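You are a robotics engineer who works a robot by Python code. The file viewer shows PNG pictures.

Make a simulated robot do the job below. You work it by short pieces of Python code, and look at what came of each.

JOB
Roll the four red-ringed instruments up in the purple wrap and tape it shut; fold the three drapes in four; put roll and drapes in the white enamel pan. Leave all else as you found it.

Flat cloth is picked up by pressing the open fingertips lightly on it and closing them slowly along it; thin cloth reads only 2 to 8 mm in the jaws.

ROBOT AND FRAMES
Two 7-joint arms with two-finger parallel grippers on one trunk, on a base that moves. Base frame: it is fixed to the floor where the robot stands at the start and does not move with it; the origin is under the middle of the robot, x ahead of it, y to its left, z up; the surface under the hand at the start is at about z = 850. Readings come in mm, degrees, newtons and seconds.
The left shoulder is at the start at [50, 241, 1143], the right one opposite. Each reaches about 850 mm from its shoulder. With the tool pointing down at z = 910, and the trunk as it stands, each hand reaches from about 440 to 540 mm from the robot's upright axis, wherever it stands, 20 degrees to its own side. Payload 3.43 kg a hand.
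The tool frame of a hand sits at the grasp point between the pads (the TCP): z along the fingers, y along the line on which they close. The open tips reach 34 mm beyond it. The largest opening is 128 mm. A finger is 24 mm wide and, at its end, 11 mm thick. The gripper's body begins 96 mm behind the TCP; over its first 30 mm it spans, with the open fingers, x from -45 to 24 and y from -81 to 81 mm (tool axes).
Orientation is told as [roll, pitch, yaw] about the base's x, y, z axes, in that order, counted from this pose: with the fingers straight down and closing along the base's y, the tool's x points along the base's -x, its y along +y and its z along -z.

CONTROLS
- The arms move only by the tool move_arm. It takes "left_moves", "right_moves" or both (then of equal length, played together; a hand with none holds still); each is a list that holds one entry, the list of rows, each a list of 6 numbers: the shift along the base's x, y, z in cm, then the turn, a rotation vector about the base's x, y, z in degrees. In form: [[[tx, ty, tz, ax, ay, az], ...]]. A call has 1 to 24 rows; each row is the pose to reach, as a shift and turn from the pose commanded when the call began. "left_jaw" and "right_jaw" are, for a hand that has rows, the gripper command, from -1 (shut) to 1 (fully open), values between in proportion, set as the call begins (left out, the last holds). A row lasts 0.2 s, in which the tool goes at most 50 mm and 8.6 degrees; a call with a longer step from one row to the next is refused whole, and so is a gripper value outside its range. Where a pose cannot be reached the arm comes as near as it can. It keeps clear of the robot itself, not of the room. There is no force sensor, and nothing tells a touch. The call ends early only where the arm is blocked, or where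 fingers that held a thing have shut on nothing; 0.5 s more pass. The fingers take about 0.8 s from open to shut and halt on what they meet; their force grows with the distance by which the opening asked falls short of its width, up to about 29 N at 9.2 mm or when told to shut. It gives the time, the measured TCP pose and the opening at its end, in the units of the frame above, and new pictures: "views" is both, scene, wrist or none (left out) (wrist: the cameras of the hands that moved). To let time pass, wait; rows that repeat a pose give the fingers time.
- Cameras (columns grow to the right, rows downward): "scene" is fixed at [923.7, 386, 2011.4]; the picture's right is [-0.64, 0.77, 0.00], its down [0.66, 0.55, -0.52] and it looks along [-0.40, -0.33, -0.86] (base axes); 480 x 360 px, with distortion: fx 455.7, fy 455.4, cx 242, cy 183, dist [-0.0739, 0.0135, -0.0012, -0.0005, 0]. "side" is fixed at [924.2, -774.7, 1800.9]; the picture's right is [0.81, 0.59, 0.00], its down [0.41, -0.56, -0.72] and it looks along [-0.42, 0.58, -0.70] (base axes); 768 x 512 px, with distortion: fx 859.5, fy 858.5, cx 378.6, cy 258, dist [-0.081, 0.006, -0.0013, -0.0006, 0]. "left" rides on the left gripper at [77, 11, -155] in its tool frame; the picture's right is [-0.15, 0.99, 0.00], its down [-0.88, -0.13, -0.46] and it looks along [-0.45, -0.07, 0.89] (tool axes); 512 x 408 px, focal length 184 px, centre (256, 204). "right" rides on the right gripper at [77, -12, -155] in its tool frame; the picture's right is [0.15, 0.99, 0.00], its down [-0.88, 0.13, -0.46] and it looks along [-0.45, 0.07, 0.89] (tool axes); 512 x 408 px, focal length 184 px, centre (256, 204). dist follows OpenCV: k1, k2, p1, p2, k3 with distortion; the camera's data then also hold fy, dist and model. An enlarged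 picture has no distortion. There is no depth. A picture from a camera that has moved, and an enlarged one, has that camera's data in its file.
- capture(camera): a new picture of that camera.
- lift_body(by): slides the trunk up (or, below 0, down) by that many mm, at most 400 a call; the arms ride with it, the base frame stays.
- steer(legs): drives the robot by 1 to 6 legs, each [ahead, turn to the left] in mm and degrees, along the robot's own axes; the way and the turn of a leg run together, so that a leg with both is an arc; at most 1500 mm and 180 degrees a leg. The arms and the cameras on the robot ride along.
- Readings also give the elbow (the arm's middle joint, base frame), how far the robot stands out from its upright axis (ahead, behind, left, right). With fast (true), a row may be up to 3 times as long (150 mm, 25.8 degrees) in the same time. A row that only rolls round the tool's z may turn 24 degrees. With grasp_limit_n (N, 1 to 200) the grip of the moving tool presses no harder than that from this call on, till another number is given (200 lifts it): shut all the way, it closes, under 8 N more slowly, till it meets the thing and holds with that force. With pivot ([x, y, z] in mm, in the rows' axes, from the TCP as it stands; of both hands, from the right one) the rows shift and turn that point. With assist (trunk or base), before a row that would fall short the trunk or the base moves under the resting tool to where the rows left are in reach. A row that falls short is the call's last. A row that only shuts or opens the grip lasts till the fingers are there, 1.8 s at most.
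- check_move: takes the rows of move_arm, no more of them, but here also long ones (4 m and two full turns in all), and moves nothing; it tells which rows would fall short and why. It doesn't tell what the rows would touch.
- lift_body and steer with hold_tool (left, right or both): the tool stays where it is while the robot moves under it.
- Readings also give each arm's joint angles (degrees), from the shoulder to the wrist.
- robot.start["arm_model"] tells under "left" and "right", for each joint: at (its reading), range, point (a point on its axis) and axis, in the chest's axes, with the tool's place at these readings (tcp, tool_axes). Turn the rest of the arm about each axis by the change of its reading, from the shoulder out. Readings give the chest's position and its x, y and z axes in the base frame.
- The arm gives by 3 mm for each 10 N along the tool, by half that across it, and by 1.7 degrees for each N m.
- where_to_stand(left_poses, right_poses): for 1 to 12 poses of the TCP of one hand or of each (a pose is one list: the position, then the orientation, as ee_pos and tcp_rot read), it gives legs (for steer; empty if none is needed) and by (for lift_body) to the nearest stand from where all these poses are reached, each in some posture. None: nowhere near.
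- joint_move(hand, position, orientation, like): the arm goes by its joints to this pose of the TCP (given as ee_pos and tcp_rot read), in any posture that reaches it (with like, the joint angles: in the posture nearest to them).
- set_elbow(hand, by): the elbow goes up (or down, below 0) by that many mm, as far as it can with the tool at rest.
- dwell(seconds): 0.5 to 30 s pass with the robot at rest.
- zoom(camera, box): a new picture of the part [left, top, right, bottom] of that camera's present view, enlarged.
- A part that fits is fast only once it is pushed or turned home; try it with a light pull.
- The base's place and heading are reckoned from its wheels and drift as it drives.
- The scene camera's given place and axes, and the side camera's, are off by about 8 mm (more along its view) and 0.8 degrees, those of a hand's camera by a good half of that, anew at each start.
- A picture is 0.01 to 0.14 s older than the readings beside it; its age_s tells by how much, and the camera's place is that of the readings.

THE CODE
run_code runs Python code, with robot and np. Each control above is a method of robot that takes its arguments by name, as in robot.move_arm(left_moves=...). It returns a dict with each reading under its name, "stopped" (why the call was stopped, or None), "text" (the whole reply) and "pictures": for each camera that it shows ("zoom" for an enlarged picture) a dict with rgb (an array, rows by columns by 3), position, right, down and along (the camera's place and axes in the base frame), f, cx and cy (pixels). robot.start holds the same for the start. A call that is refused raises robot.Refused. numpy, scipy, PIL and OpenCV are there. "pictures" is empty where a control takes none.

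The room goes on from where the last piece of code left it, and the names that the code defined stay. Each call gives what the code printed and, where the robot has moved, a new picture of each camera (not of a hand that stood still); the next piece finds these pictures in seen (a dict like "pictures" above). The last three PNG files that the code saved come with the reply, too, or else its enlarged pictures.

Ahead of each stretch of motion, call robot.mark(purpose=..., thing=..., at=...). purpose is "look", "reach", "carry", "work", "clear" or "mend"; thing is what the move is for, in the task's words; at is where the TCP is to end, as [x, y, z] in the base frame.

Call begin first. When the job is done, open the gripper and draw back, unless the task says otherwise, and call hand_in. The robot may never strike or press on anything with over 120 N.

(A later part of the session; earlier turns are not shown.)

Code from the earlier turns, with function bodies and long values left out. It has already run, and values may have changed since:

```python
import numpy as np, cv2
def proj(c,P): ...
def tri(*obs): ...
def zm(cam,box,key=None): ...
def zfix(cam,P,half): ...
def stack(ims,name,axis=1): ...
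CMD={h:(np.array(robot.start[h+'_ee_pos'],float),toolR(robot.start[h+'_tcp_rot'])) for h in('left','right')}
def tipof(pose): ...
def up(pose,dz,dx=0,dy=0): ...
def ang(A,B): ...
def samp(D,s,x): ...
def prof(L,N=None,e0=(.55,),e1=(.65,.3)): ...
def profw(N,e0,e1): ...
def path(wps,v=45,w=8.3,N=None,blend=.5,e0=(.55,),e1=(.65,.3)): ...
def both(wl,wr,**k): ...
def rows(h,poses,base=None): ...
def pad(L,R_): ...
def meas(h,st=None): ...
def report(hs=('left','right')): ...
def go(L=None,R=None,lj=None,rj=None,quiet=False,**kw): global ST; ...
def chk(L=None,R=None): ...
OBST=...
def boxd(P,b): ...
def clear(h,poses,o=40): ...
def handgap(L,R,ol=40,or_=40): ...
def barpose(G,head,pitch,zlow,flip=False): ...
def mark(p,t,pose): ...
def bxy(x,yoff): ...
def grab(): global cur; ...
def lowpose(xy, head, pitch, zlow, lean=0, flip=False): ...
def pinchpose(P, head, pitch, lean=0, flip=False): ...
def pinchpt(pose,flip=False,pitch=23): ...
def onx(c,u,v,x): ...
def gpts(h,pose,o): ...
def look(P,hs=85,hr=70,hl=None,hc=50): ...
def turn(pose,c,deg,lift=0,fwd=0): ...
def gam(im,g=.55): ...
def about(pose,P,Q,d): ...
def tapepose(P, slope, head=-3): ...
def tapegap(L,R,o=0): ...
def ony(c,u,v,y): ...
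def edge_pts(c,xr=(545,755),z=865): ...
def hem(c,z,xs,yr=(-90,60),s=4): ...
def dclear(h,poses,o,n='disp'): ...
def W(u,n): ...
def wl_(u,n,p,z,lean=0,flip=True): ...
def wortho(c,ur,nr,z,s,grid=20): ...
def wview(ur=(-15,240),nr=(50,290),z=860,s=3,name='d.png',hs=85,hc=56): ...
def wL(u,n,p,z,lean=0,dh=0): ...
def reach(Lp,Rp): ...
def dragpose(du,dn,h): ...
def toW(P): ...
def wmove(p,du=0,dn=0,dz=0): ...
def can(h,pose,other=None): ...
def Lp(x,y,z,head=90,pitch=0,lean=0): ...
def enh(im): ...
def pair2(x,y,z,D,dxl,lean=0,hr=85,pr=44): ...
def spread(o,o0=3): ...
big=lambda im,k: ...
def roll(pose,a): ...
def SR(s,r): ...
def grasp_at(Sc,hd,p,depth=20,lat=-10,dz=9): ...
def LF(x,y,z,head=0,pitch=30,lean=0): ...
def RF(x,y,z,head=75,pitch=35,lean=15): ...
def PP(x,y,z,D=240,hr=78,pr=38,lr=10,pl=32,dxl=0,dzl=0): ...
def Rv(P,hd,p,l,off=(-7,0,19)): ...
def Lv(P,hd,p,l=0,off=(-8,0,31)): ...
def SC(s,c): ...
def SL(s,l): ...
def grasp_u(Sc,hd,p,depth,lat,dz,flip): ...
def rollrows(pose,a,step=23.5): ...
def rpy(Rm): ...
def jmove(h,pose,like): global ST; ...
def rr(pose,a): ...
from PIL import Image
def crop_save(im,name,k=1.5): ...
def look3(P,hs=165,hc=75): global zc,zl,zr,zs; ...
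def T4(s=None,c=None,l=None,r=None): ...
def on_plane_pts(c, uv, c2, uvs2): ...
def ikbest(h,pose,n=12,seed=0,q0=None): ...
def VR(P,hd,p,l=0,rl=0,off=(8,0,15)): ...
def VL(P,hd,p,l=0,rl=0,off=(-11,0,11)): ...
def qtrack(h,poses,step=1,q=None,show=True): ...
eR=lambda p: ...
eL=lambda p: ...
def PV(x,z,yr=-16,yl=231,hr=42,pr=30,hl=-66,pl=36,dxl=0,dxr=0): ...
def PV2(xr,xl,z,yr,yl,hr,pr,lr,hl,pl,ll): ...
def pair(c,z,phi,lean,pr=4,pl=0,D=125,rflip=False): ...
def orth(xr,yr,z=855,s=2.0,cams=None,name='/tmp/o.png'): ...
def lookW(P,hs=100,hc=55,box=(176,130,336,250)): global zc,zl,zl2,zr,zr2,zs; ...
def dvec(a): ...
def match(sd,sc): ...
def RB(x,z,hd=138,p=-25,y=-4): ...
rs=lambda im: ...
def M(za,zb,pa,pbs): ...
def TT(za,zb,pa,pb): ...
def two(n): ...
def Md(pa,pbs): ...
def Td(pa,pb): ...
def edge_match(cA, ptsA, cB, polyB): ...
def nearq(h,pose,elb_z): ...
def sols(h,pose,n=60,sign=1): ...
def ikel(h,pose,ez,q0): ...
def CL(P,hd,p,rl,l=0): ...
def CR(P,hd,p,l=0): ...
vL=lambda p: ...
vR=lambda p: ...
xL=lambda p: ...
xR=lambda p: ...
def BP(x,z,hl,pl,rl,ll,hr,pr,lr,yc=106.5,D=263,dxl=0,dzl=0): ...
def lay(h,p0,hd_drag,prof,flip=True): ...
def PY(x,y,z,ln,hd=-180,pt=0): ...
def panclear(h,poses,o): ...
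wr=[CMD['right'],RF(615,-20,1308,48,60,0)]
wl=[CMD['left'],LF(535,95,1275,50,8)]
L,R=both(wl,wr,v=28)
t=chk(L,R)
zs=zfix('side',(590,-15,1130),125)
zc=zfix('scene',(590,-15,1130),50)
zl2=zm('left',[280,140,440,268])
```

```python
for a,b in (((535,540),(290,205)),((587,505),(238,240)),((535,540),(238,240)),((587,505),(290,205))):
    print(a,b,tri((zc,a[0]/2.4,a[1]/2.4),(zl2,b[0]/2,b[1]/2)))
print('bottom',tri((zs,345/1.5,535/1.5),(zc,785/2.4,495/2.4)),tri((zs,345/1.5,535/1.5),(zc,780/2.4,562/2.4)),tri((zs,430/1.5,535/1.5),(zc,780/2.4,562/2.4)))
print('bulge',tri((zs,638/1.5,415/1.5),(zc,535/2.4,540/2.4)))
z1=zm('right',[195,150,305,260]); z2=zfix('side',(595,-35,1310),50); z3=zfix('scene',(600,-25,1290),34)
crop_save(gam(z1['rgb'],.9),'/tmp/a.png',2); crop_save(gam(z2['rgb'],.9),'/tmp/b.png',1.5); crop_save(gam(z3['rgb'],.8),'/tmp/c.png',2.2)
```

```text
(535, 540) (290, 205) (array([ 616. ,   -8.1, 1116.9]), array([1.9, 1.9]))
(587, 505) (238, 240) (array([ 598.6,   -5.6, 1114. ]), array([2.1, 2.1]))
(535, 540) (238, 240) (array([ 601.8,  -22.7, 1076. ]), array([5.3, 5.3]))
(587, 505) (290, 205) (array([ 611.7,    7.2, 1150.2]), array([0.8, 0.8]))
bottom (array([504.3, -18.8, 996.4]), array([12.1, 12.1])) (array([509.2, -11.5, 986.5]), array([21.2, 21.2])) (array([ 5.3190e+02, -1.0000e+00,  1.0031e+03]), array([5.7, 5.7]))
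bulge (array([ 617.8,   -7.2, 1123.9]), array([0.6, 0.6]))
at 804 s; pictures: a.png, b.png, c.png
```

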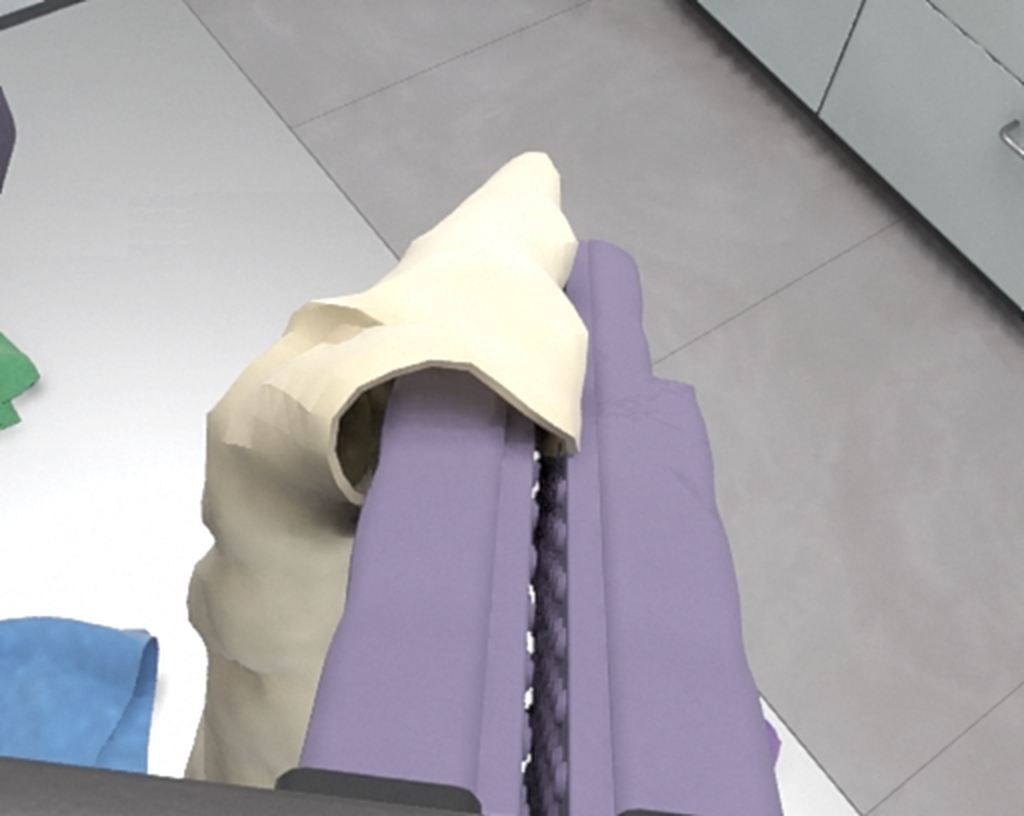

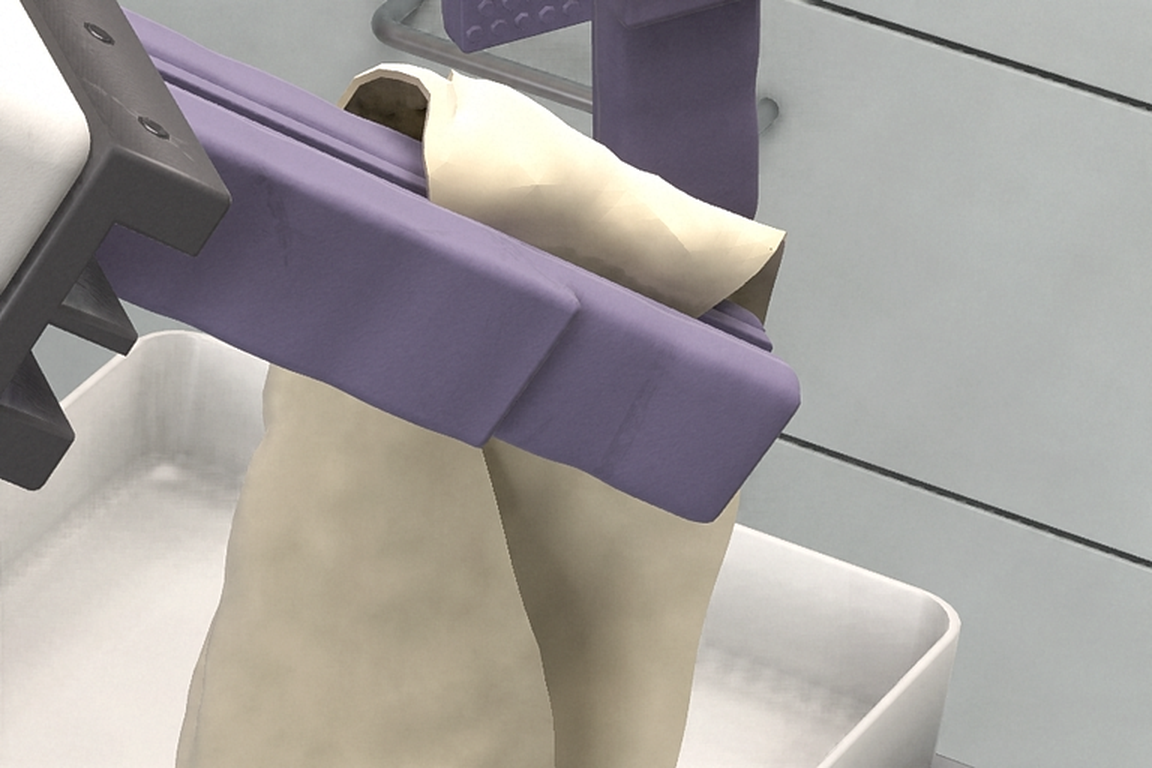

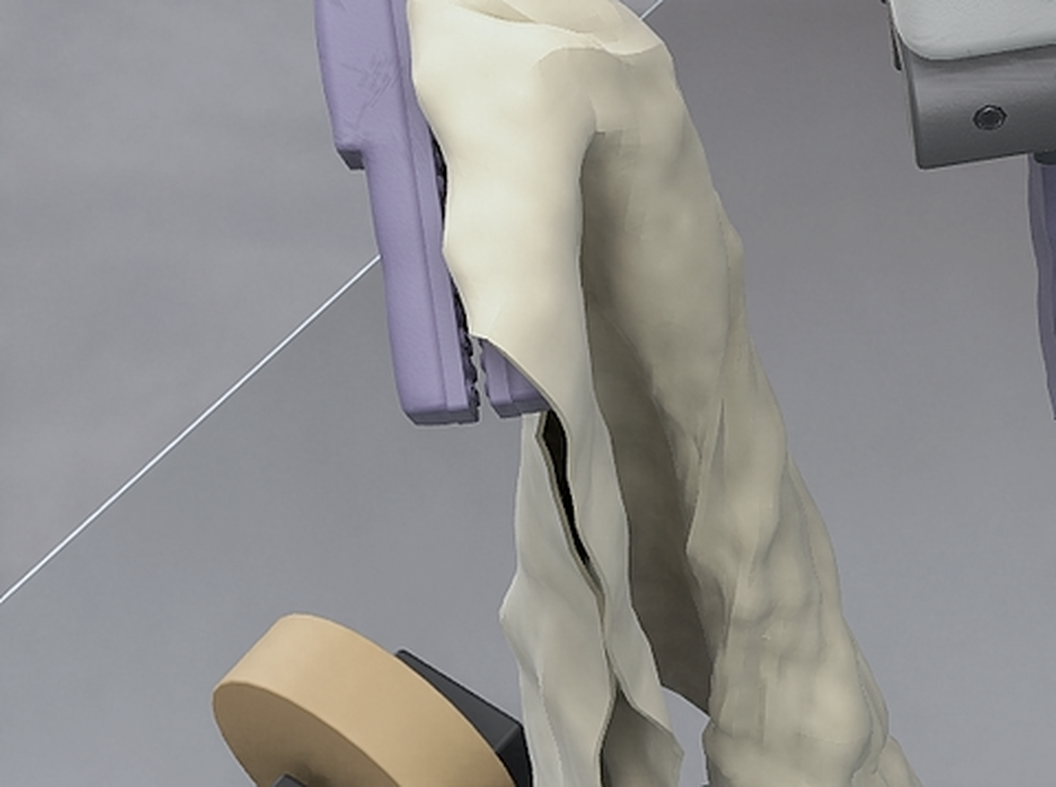

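```python
import linecache
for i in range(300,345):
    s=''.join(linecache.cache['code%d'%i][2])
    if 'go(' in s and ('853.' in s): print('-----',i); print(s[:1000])
grab(); zc=zfix('scene',(470,150,855),80); zl2=zm('left',[170,100,310,212])
orth((280,620),(0,280),z=857,s=2.4,cams=(zc,zl2))
print(OBST)
```

```text
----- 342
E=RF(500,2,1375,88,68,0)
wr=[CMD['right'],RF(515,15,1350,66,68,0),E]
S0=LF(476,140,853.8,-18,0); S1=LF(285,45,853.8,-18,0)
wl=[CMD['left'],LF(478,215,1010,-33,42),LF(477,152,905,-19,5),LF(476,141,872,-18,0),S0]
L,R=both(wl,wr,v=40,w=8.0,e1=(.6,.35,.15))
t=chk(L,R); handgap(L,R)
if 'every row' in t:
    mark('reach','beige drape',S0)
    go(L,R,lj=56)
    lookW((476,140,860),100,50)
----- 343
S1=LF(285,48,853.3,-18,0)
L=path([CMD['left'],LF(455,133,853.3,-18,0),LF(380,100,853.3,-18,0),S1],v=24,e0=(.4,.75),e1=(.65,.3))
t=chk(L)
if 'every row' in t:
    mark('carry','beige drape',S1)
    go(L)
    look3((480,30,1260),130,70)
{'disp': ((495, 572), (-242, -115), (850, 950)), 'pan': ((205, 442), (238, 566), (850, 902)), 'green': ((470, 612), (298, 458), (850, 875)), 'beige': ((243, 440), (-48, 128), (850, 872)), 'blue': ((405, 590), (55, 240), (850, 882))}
at 804 s; pictures: o.png
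```

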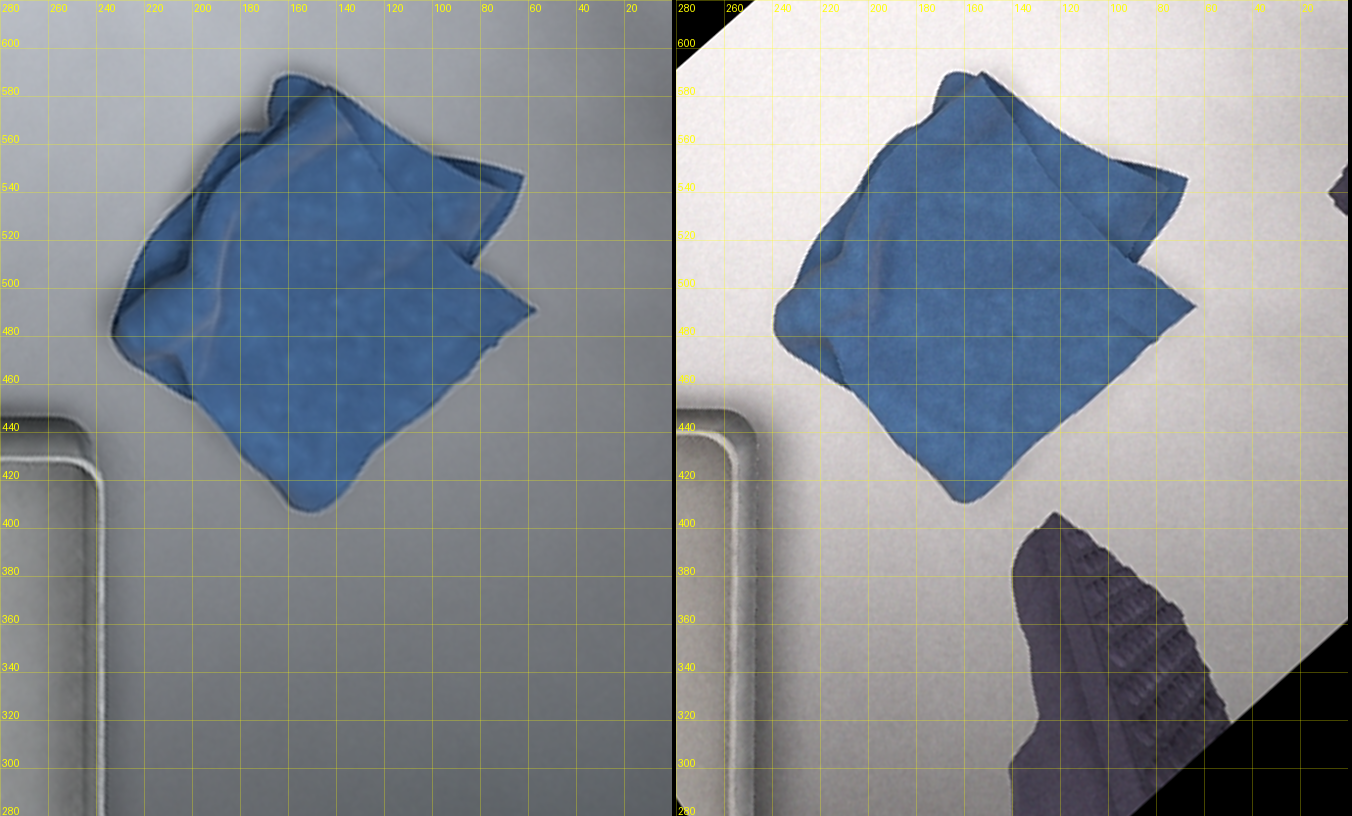

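```python
S0=LF(462,168,853.6,-41,0)
wl=[CMD['left'],LF(485,165,1150,12,2),LF(463,168,930,-37,0),LF(462,168,880,-41,0),S0]
L=path(wl,v=45,w=8.2,e1=(.6,.35,.15))
S1=LF(310,158,853.4,-61,0)
L2=path([S0,LF(425,158,853.4,-47,0),S1],v=22,e0=(.4,.75),e1=(.65,.3))
t=chk(L); chk(L+L2); qtrack('left',L+L2,6); handgap(L,[CMD['right']],52,5); panclear('left',L+L2,52)
if 'every row' in t:
    mark('reach','blue drape',S0)
    go(L,lj=52)
    lookW((470,160,860),100,50)
```

```text
chk 15 every row is in reach
chk 24 every row is in reach
   [139, 2, -129, 50, -40, 100, 80] 0.0 0.0 [263.0, 238.0, 1455.0]
   [133, 28, -128, 93, -54, 76, 46] 0.0 0.0 [262.0, 373.0, 1413.0]
   [110, 28, -134, 99, -74, 55, 18] 0.0 0.0 [319.0, 372.0, 1313.0]
   [111, 28, -137, 113, -84, 49, 24] 0.0 0.0 [317.0, 374.0, 1318.0]
   [114, 28, -141, 130, -98, 47, 34] 0.1 0.0 [311.0, 377.0, 1330.0]
handgap (np.float64(71.5), 0, 'body', 'fing')
pan walls {'fing': (41.8, 16), 'body': (82.2, 18), 'cam': (155.6, 16), 'wrist': (139.1, 15)} lowest finger z 853.4
t 807.1 rows 15 chest z 1230.0
  left tip [462.2 167.7 855.3] err [ 0.1 -0.1  1.7] 0.4 open 52.5 q [102, 31, -126, 98, -83, 59, 20]
at 808 s; pictures: scene, left, side, a.png, b.png, c.png
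```

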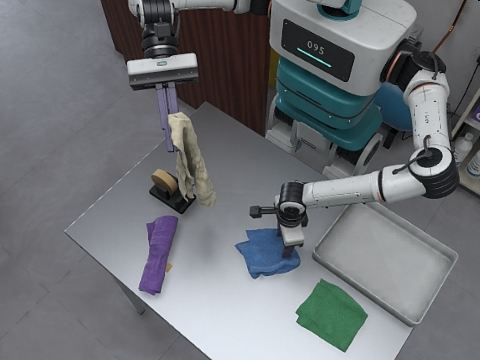

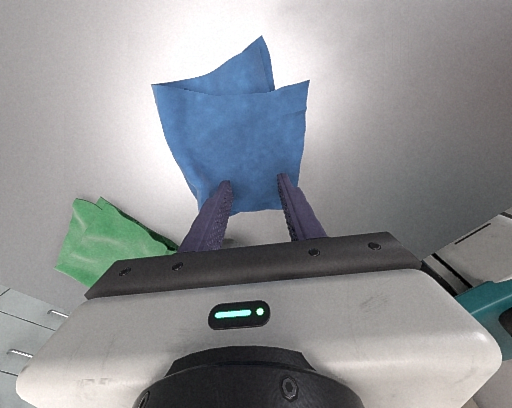

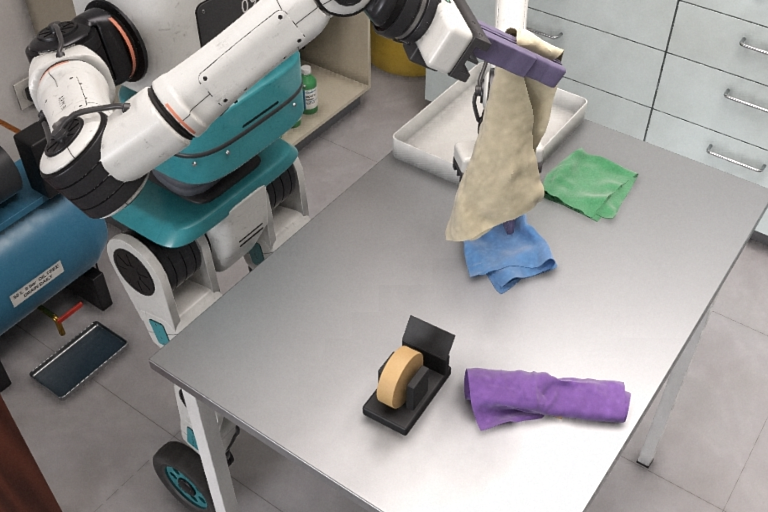

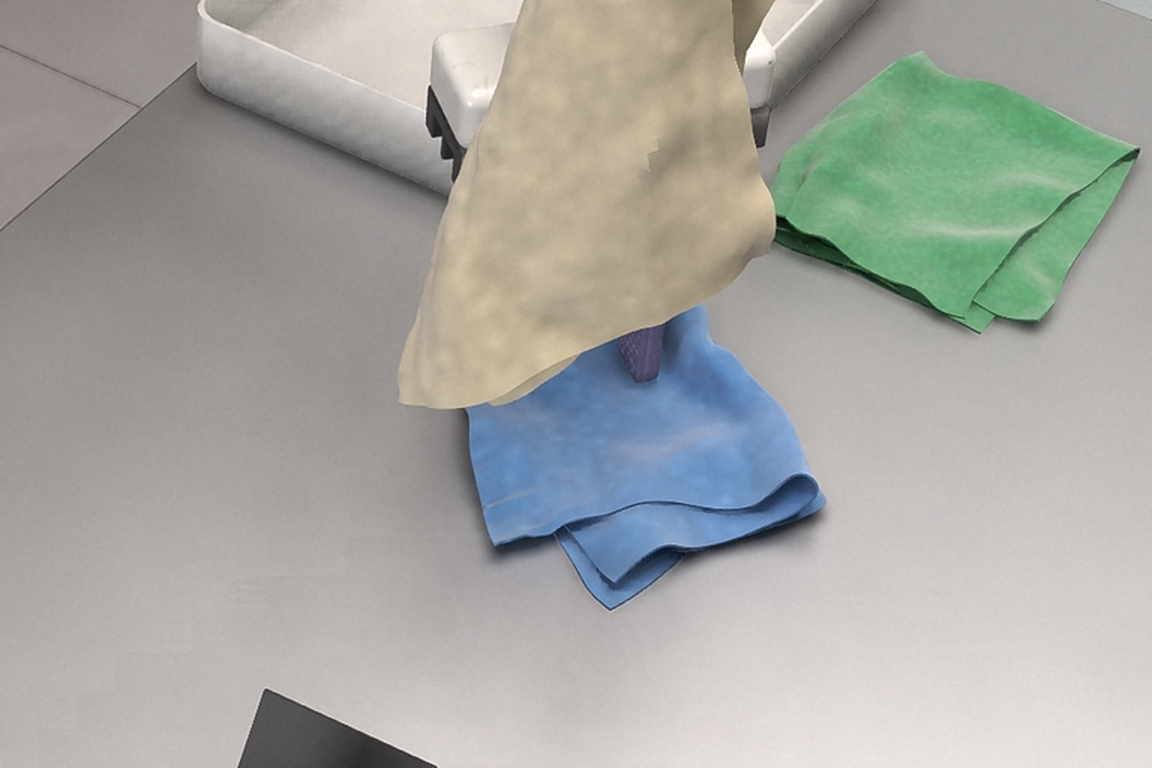

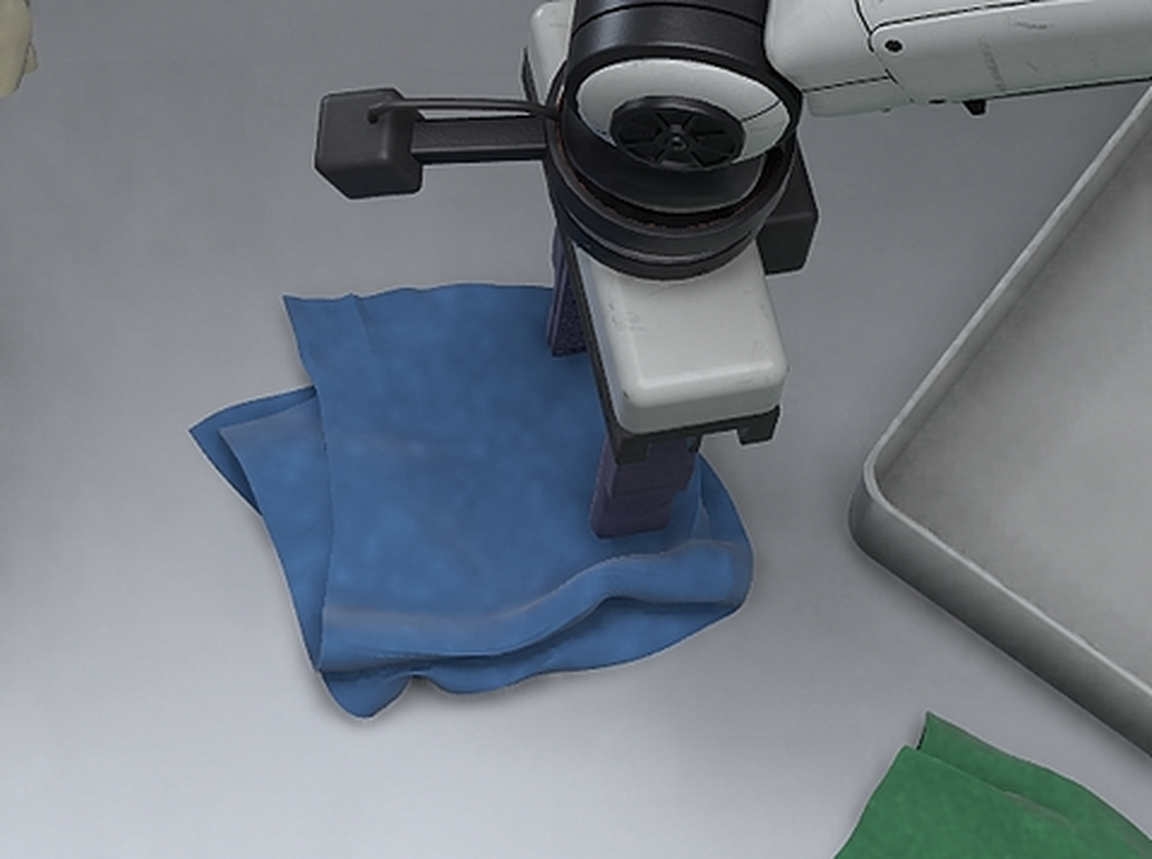

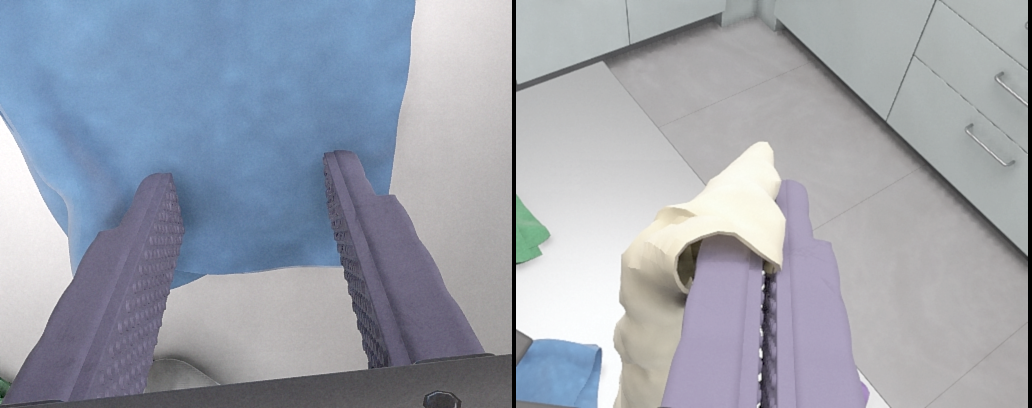

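```python
mark('carry','blue drape',S1)
go(L2)
look3((400,100,900),170,90)
zl2=zm('left',[126,10,386,220]); crop_save(gam(zl2['rgb'],.8),'/tmp/c.png',1.6)
```

```text
t 810.1 rows 9 chest z 1230.1
  left tip [311.2 157.1 855.3] err [ 1.2 -0.8  1.9] 0.1 open 52.2 q [100, 39, -125, 130, -103, 63, 30]
at 810 s; pictures: scene, left, side, a.png, b.png, c.png
```

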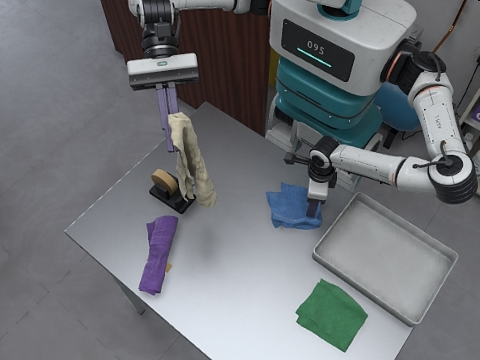

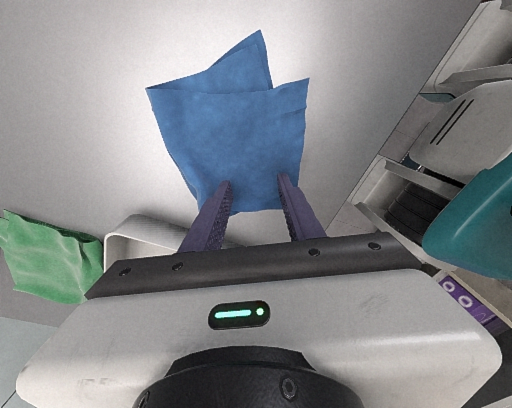

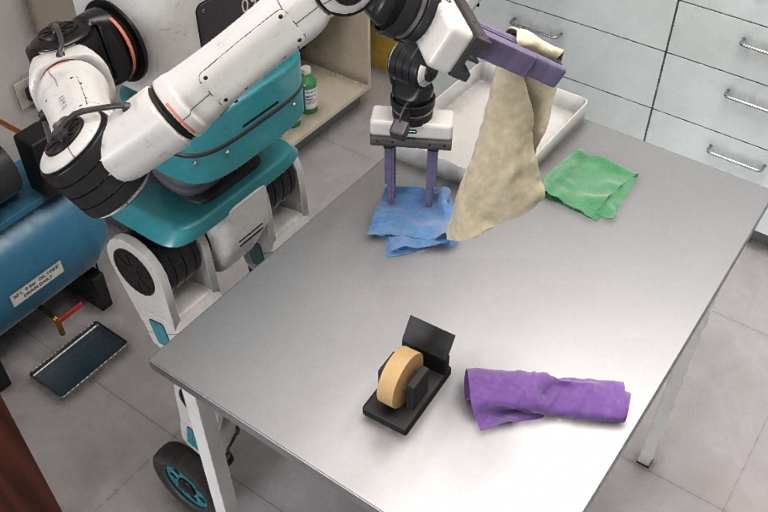

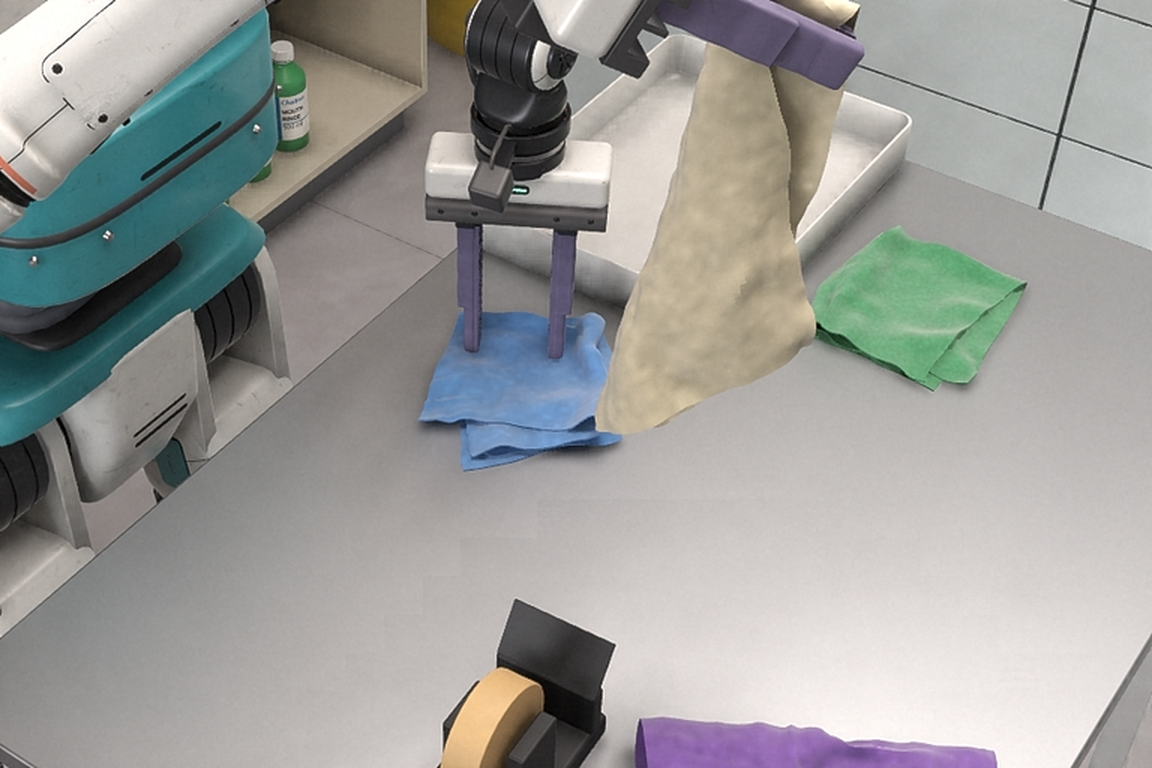

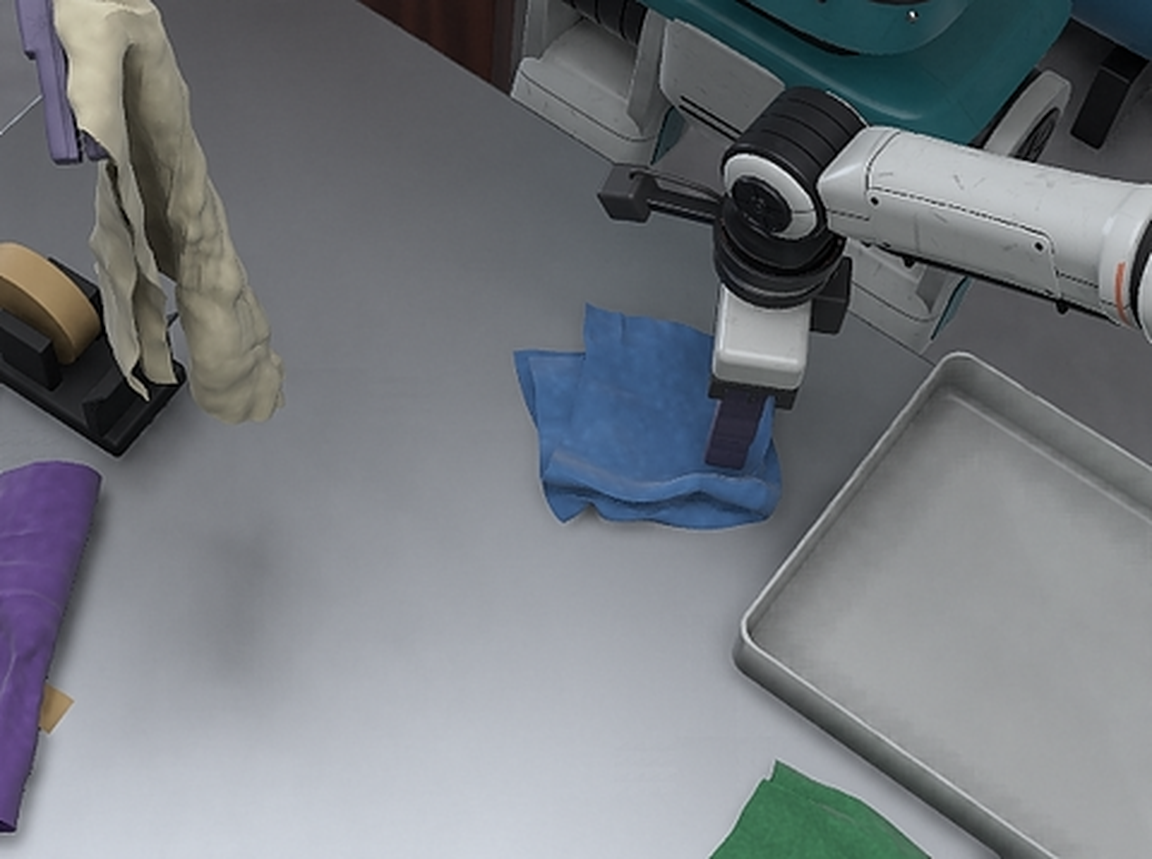

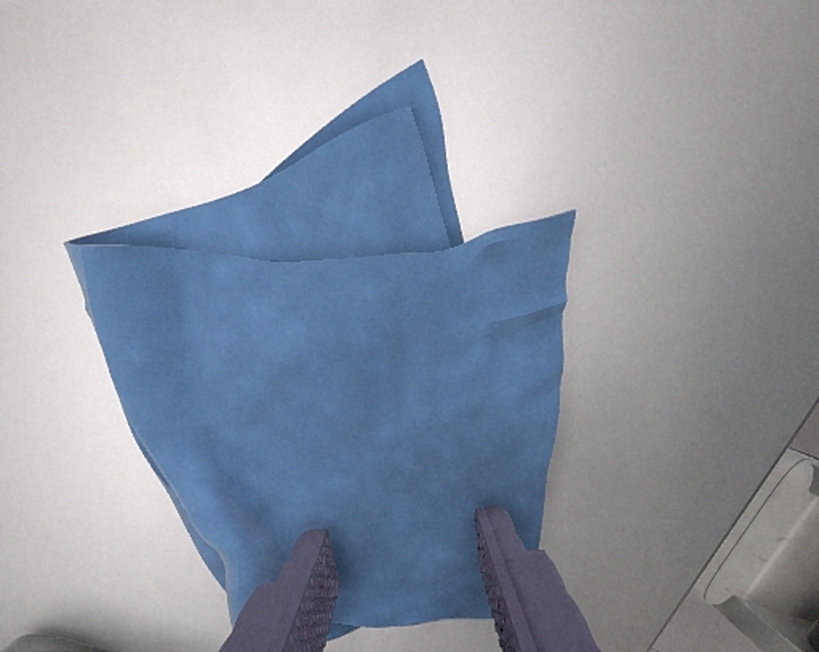

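```python
OBST['blue']=((250,432),(25,220),(850,878)); OBST.pop('beige',None)
ER=RF(560,-10,1290,88,25,50)
wr=[CMD['right'],ER]
EL=LF(505,185,1085,-72,62)
l=CMD['left']
wl=[l,up(l,35),LF(380,185,985,-65,22),EL]
L,R=both(wl,wr,v=36,w=7.0)
t=chk(L,R); qtrack('left',L,5); qtrack('right',R,5); handgap(L,R,50,5); clear('left',L[3:],50)
if 'every row' in t:
    mark('reach','beige drape corner',EL)
    go(L,R)
    robot.dwell(seconds=1.0)
    look3((560,20,1090),160,75)
```

```text
chk 12 every row is in reach
   [103, 40, -124, 132, -100, 65, 30] 0.0 0.0 [294.0, 428.0, 1273.0]
   [114, 72, -115, 127, -77, 55, -16] 0.0 0.0 [156.0, 531.0, 1267.0]
   [101, 74, -106, 103, -34, 47, -68] 0.0 0.0 [154.0, 533.0, 1244.0]
   [100, 73, -105, 101, -31, 47, -71] 0.0 0.0 [158.0, 532.0, 1242.0]
   [101, 35, -66, 89, -91, 62, 9] 0.0 0.0 [308.0, -402.0, 1290.0]
   [107, 33, -70, 96, -97, 68, -7] 0.2 0.0 [305.0, -396.0, 1314.0]
   [112, 32, -75, 104, -104, 73, -20] 0.1 0.0 [301.0, -390.0, 1336.0]
   [112, 32, -75, 104, -104, 73, -21] 0.0 0.0 [301.0, -389.0, 1338.0]
handgap (np.float64(256.8), 4, 'cam', 'body')
left clear {}
t 813.0 rows 12 chest z 1228.4
  left tip [ 505.4  185.  1085.4] err [0.4 0.  0.3] 0.1 open 52.5 q [98, 73, -102, 101, -32, 48, -70]
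  right tip [ 559.7   -9.7 1291. ] err [-0.2  0.3  1.2] 0.4 open 1.9 q [112, 32, -74, 104, -104, 74, -22]
at 815 s; pictures: scene, right, left, side, a.png, b.png, c.png
```

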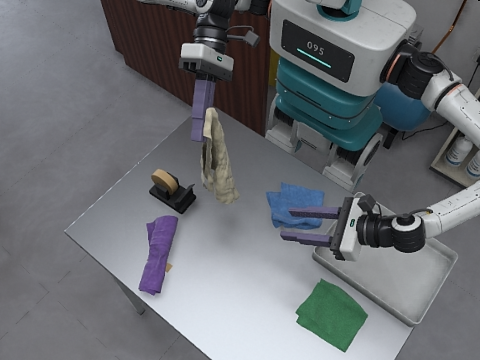

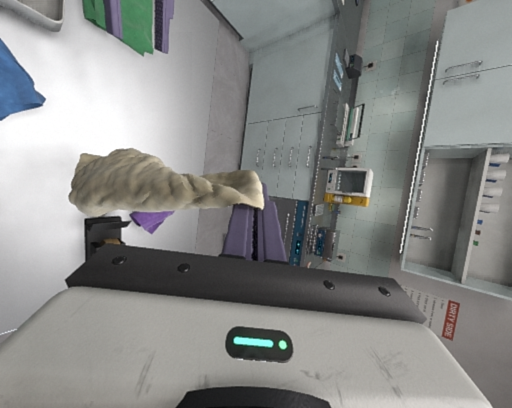

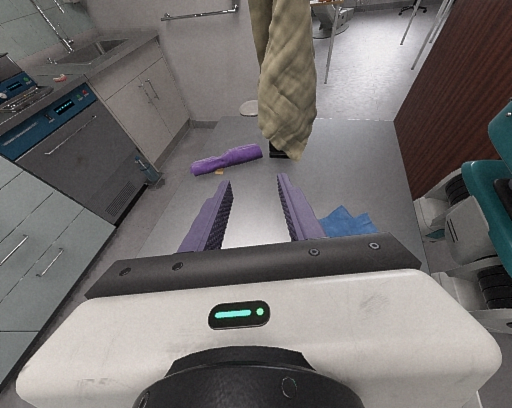

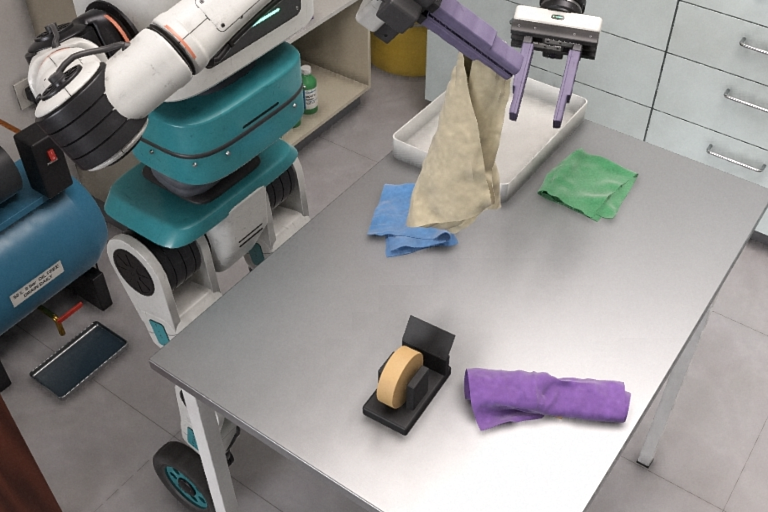

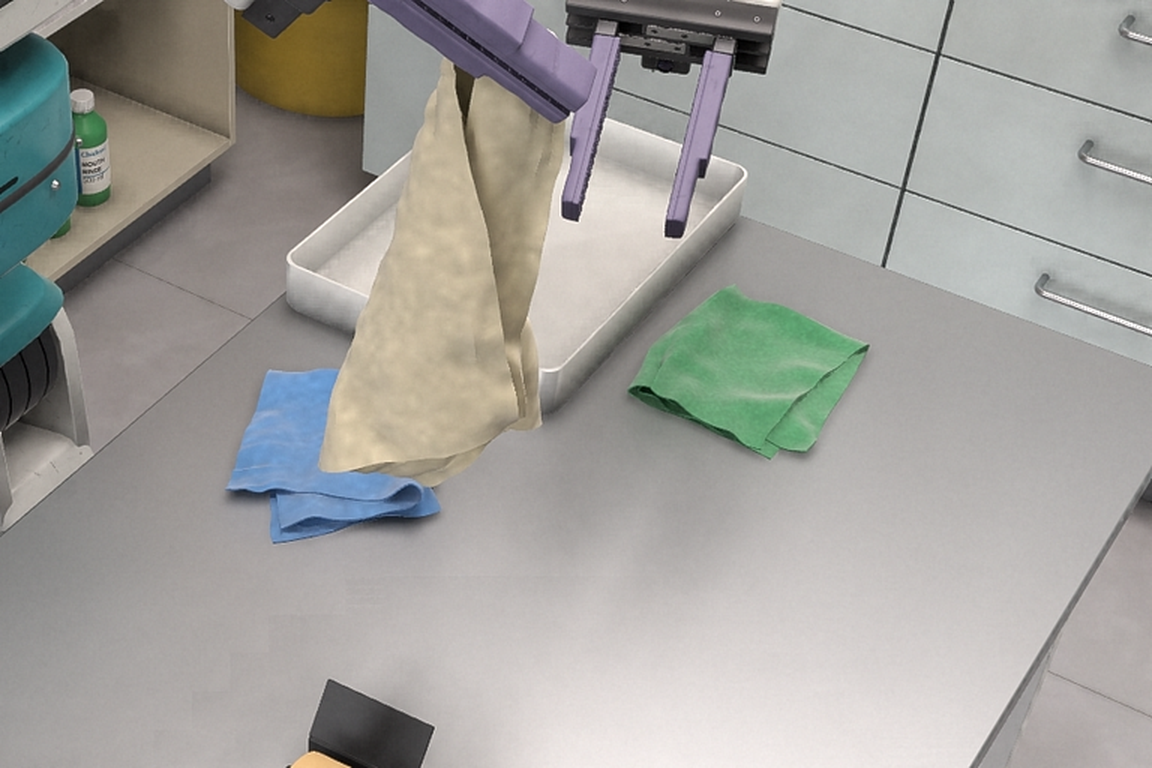

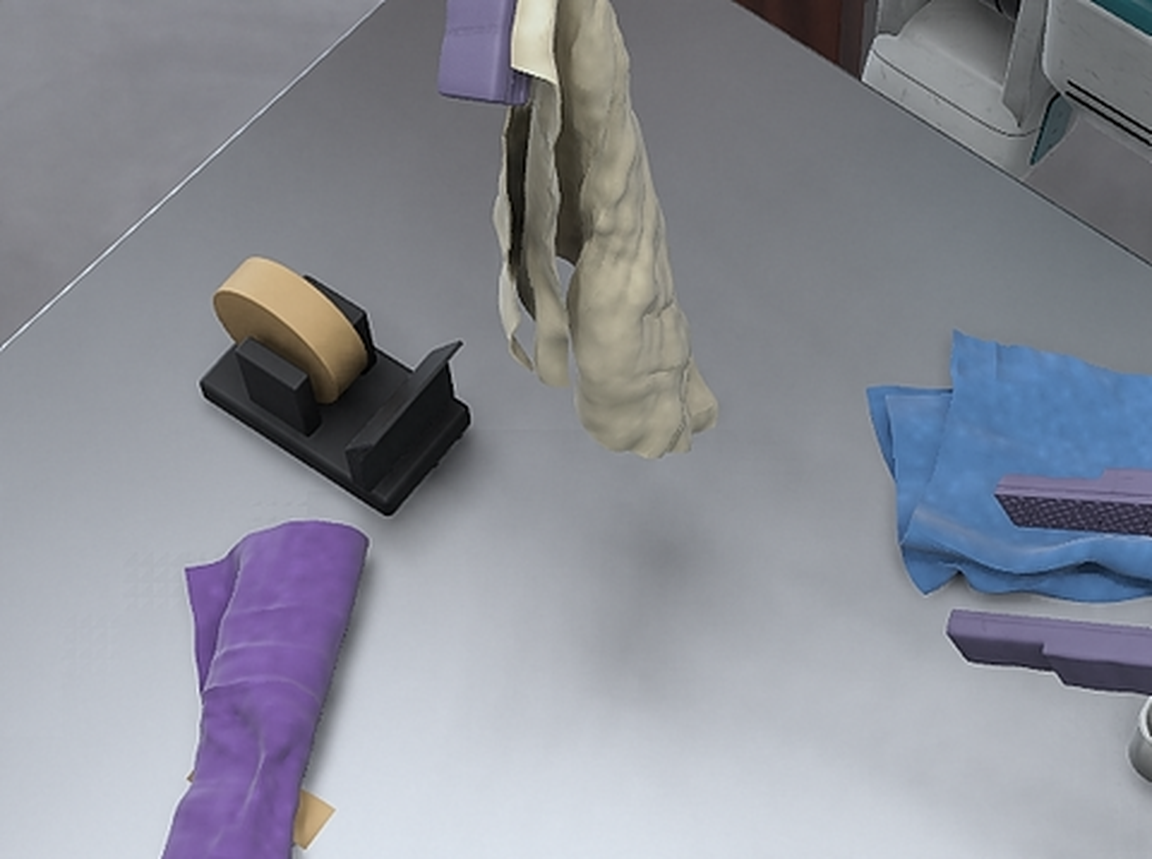

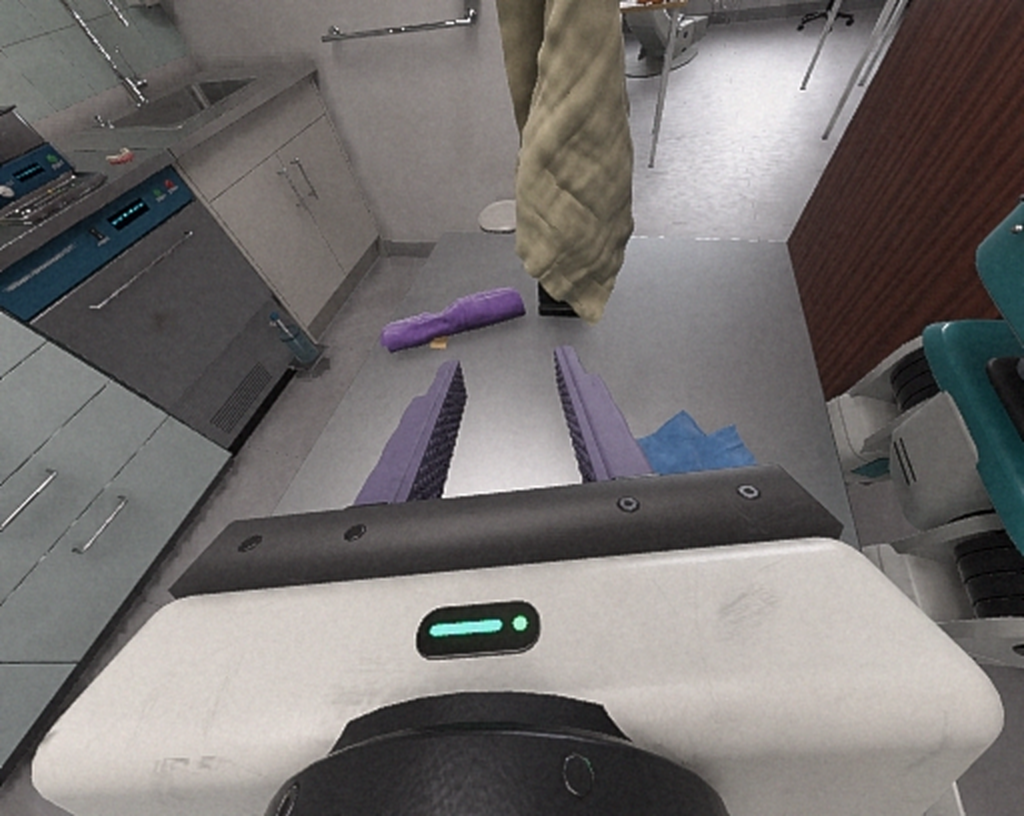

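```python
grab(); zs=zfix('side',(535,0,1060),75); zc=zfix('scene',(545,0,1090),36); zl2=zm('left',[190,10,390,170]); zr2=zm('right',[55,110,275,270])
crop_save(gam(zs['rgb'],1.1),'/tmp/a.png',1.5); crop_save(gam(zc['rgb'],.9),'/tmp/b.png',2.4); stack([gam(zl2['rgb'],.7),gam(zr2['rgb'],.8)],'/tmp/c.png'); crop_save(np.array(Image.open('/tmp/c.png')),'/tmp/c.png',1.6)
```

```text
at 815 s; pictures: a.png, b.png, c.png
```

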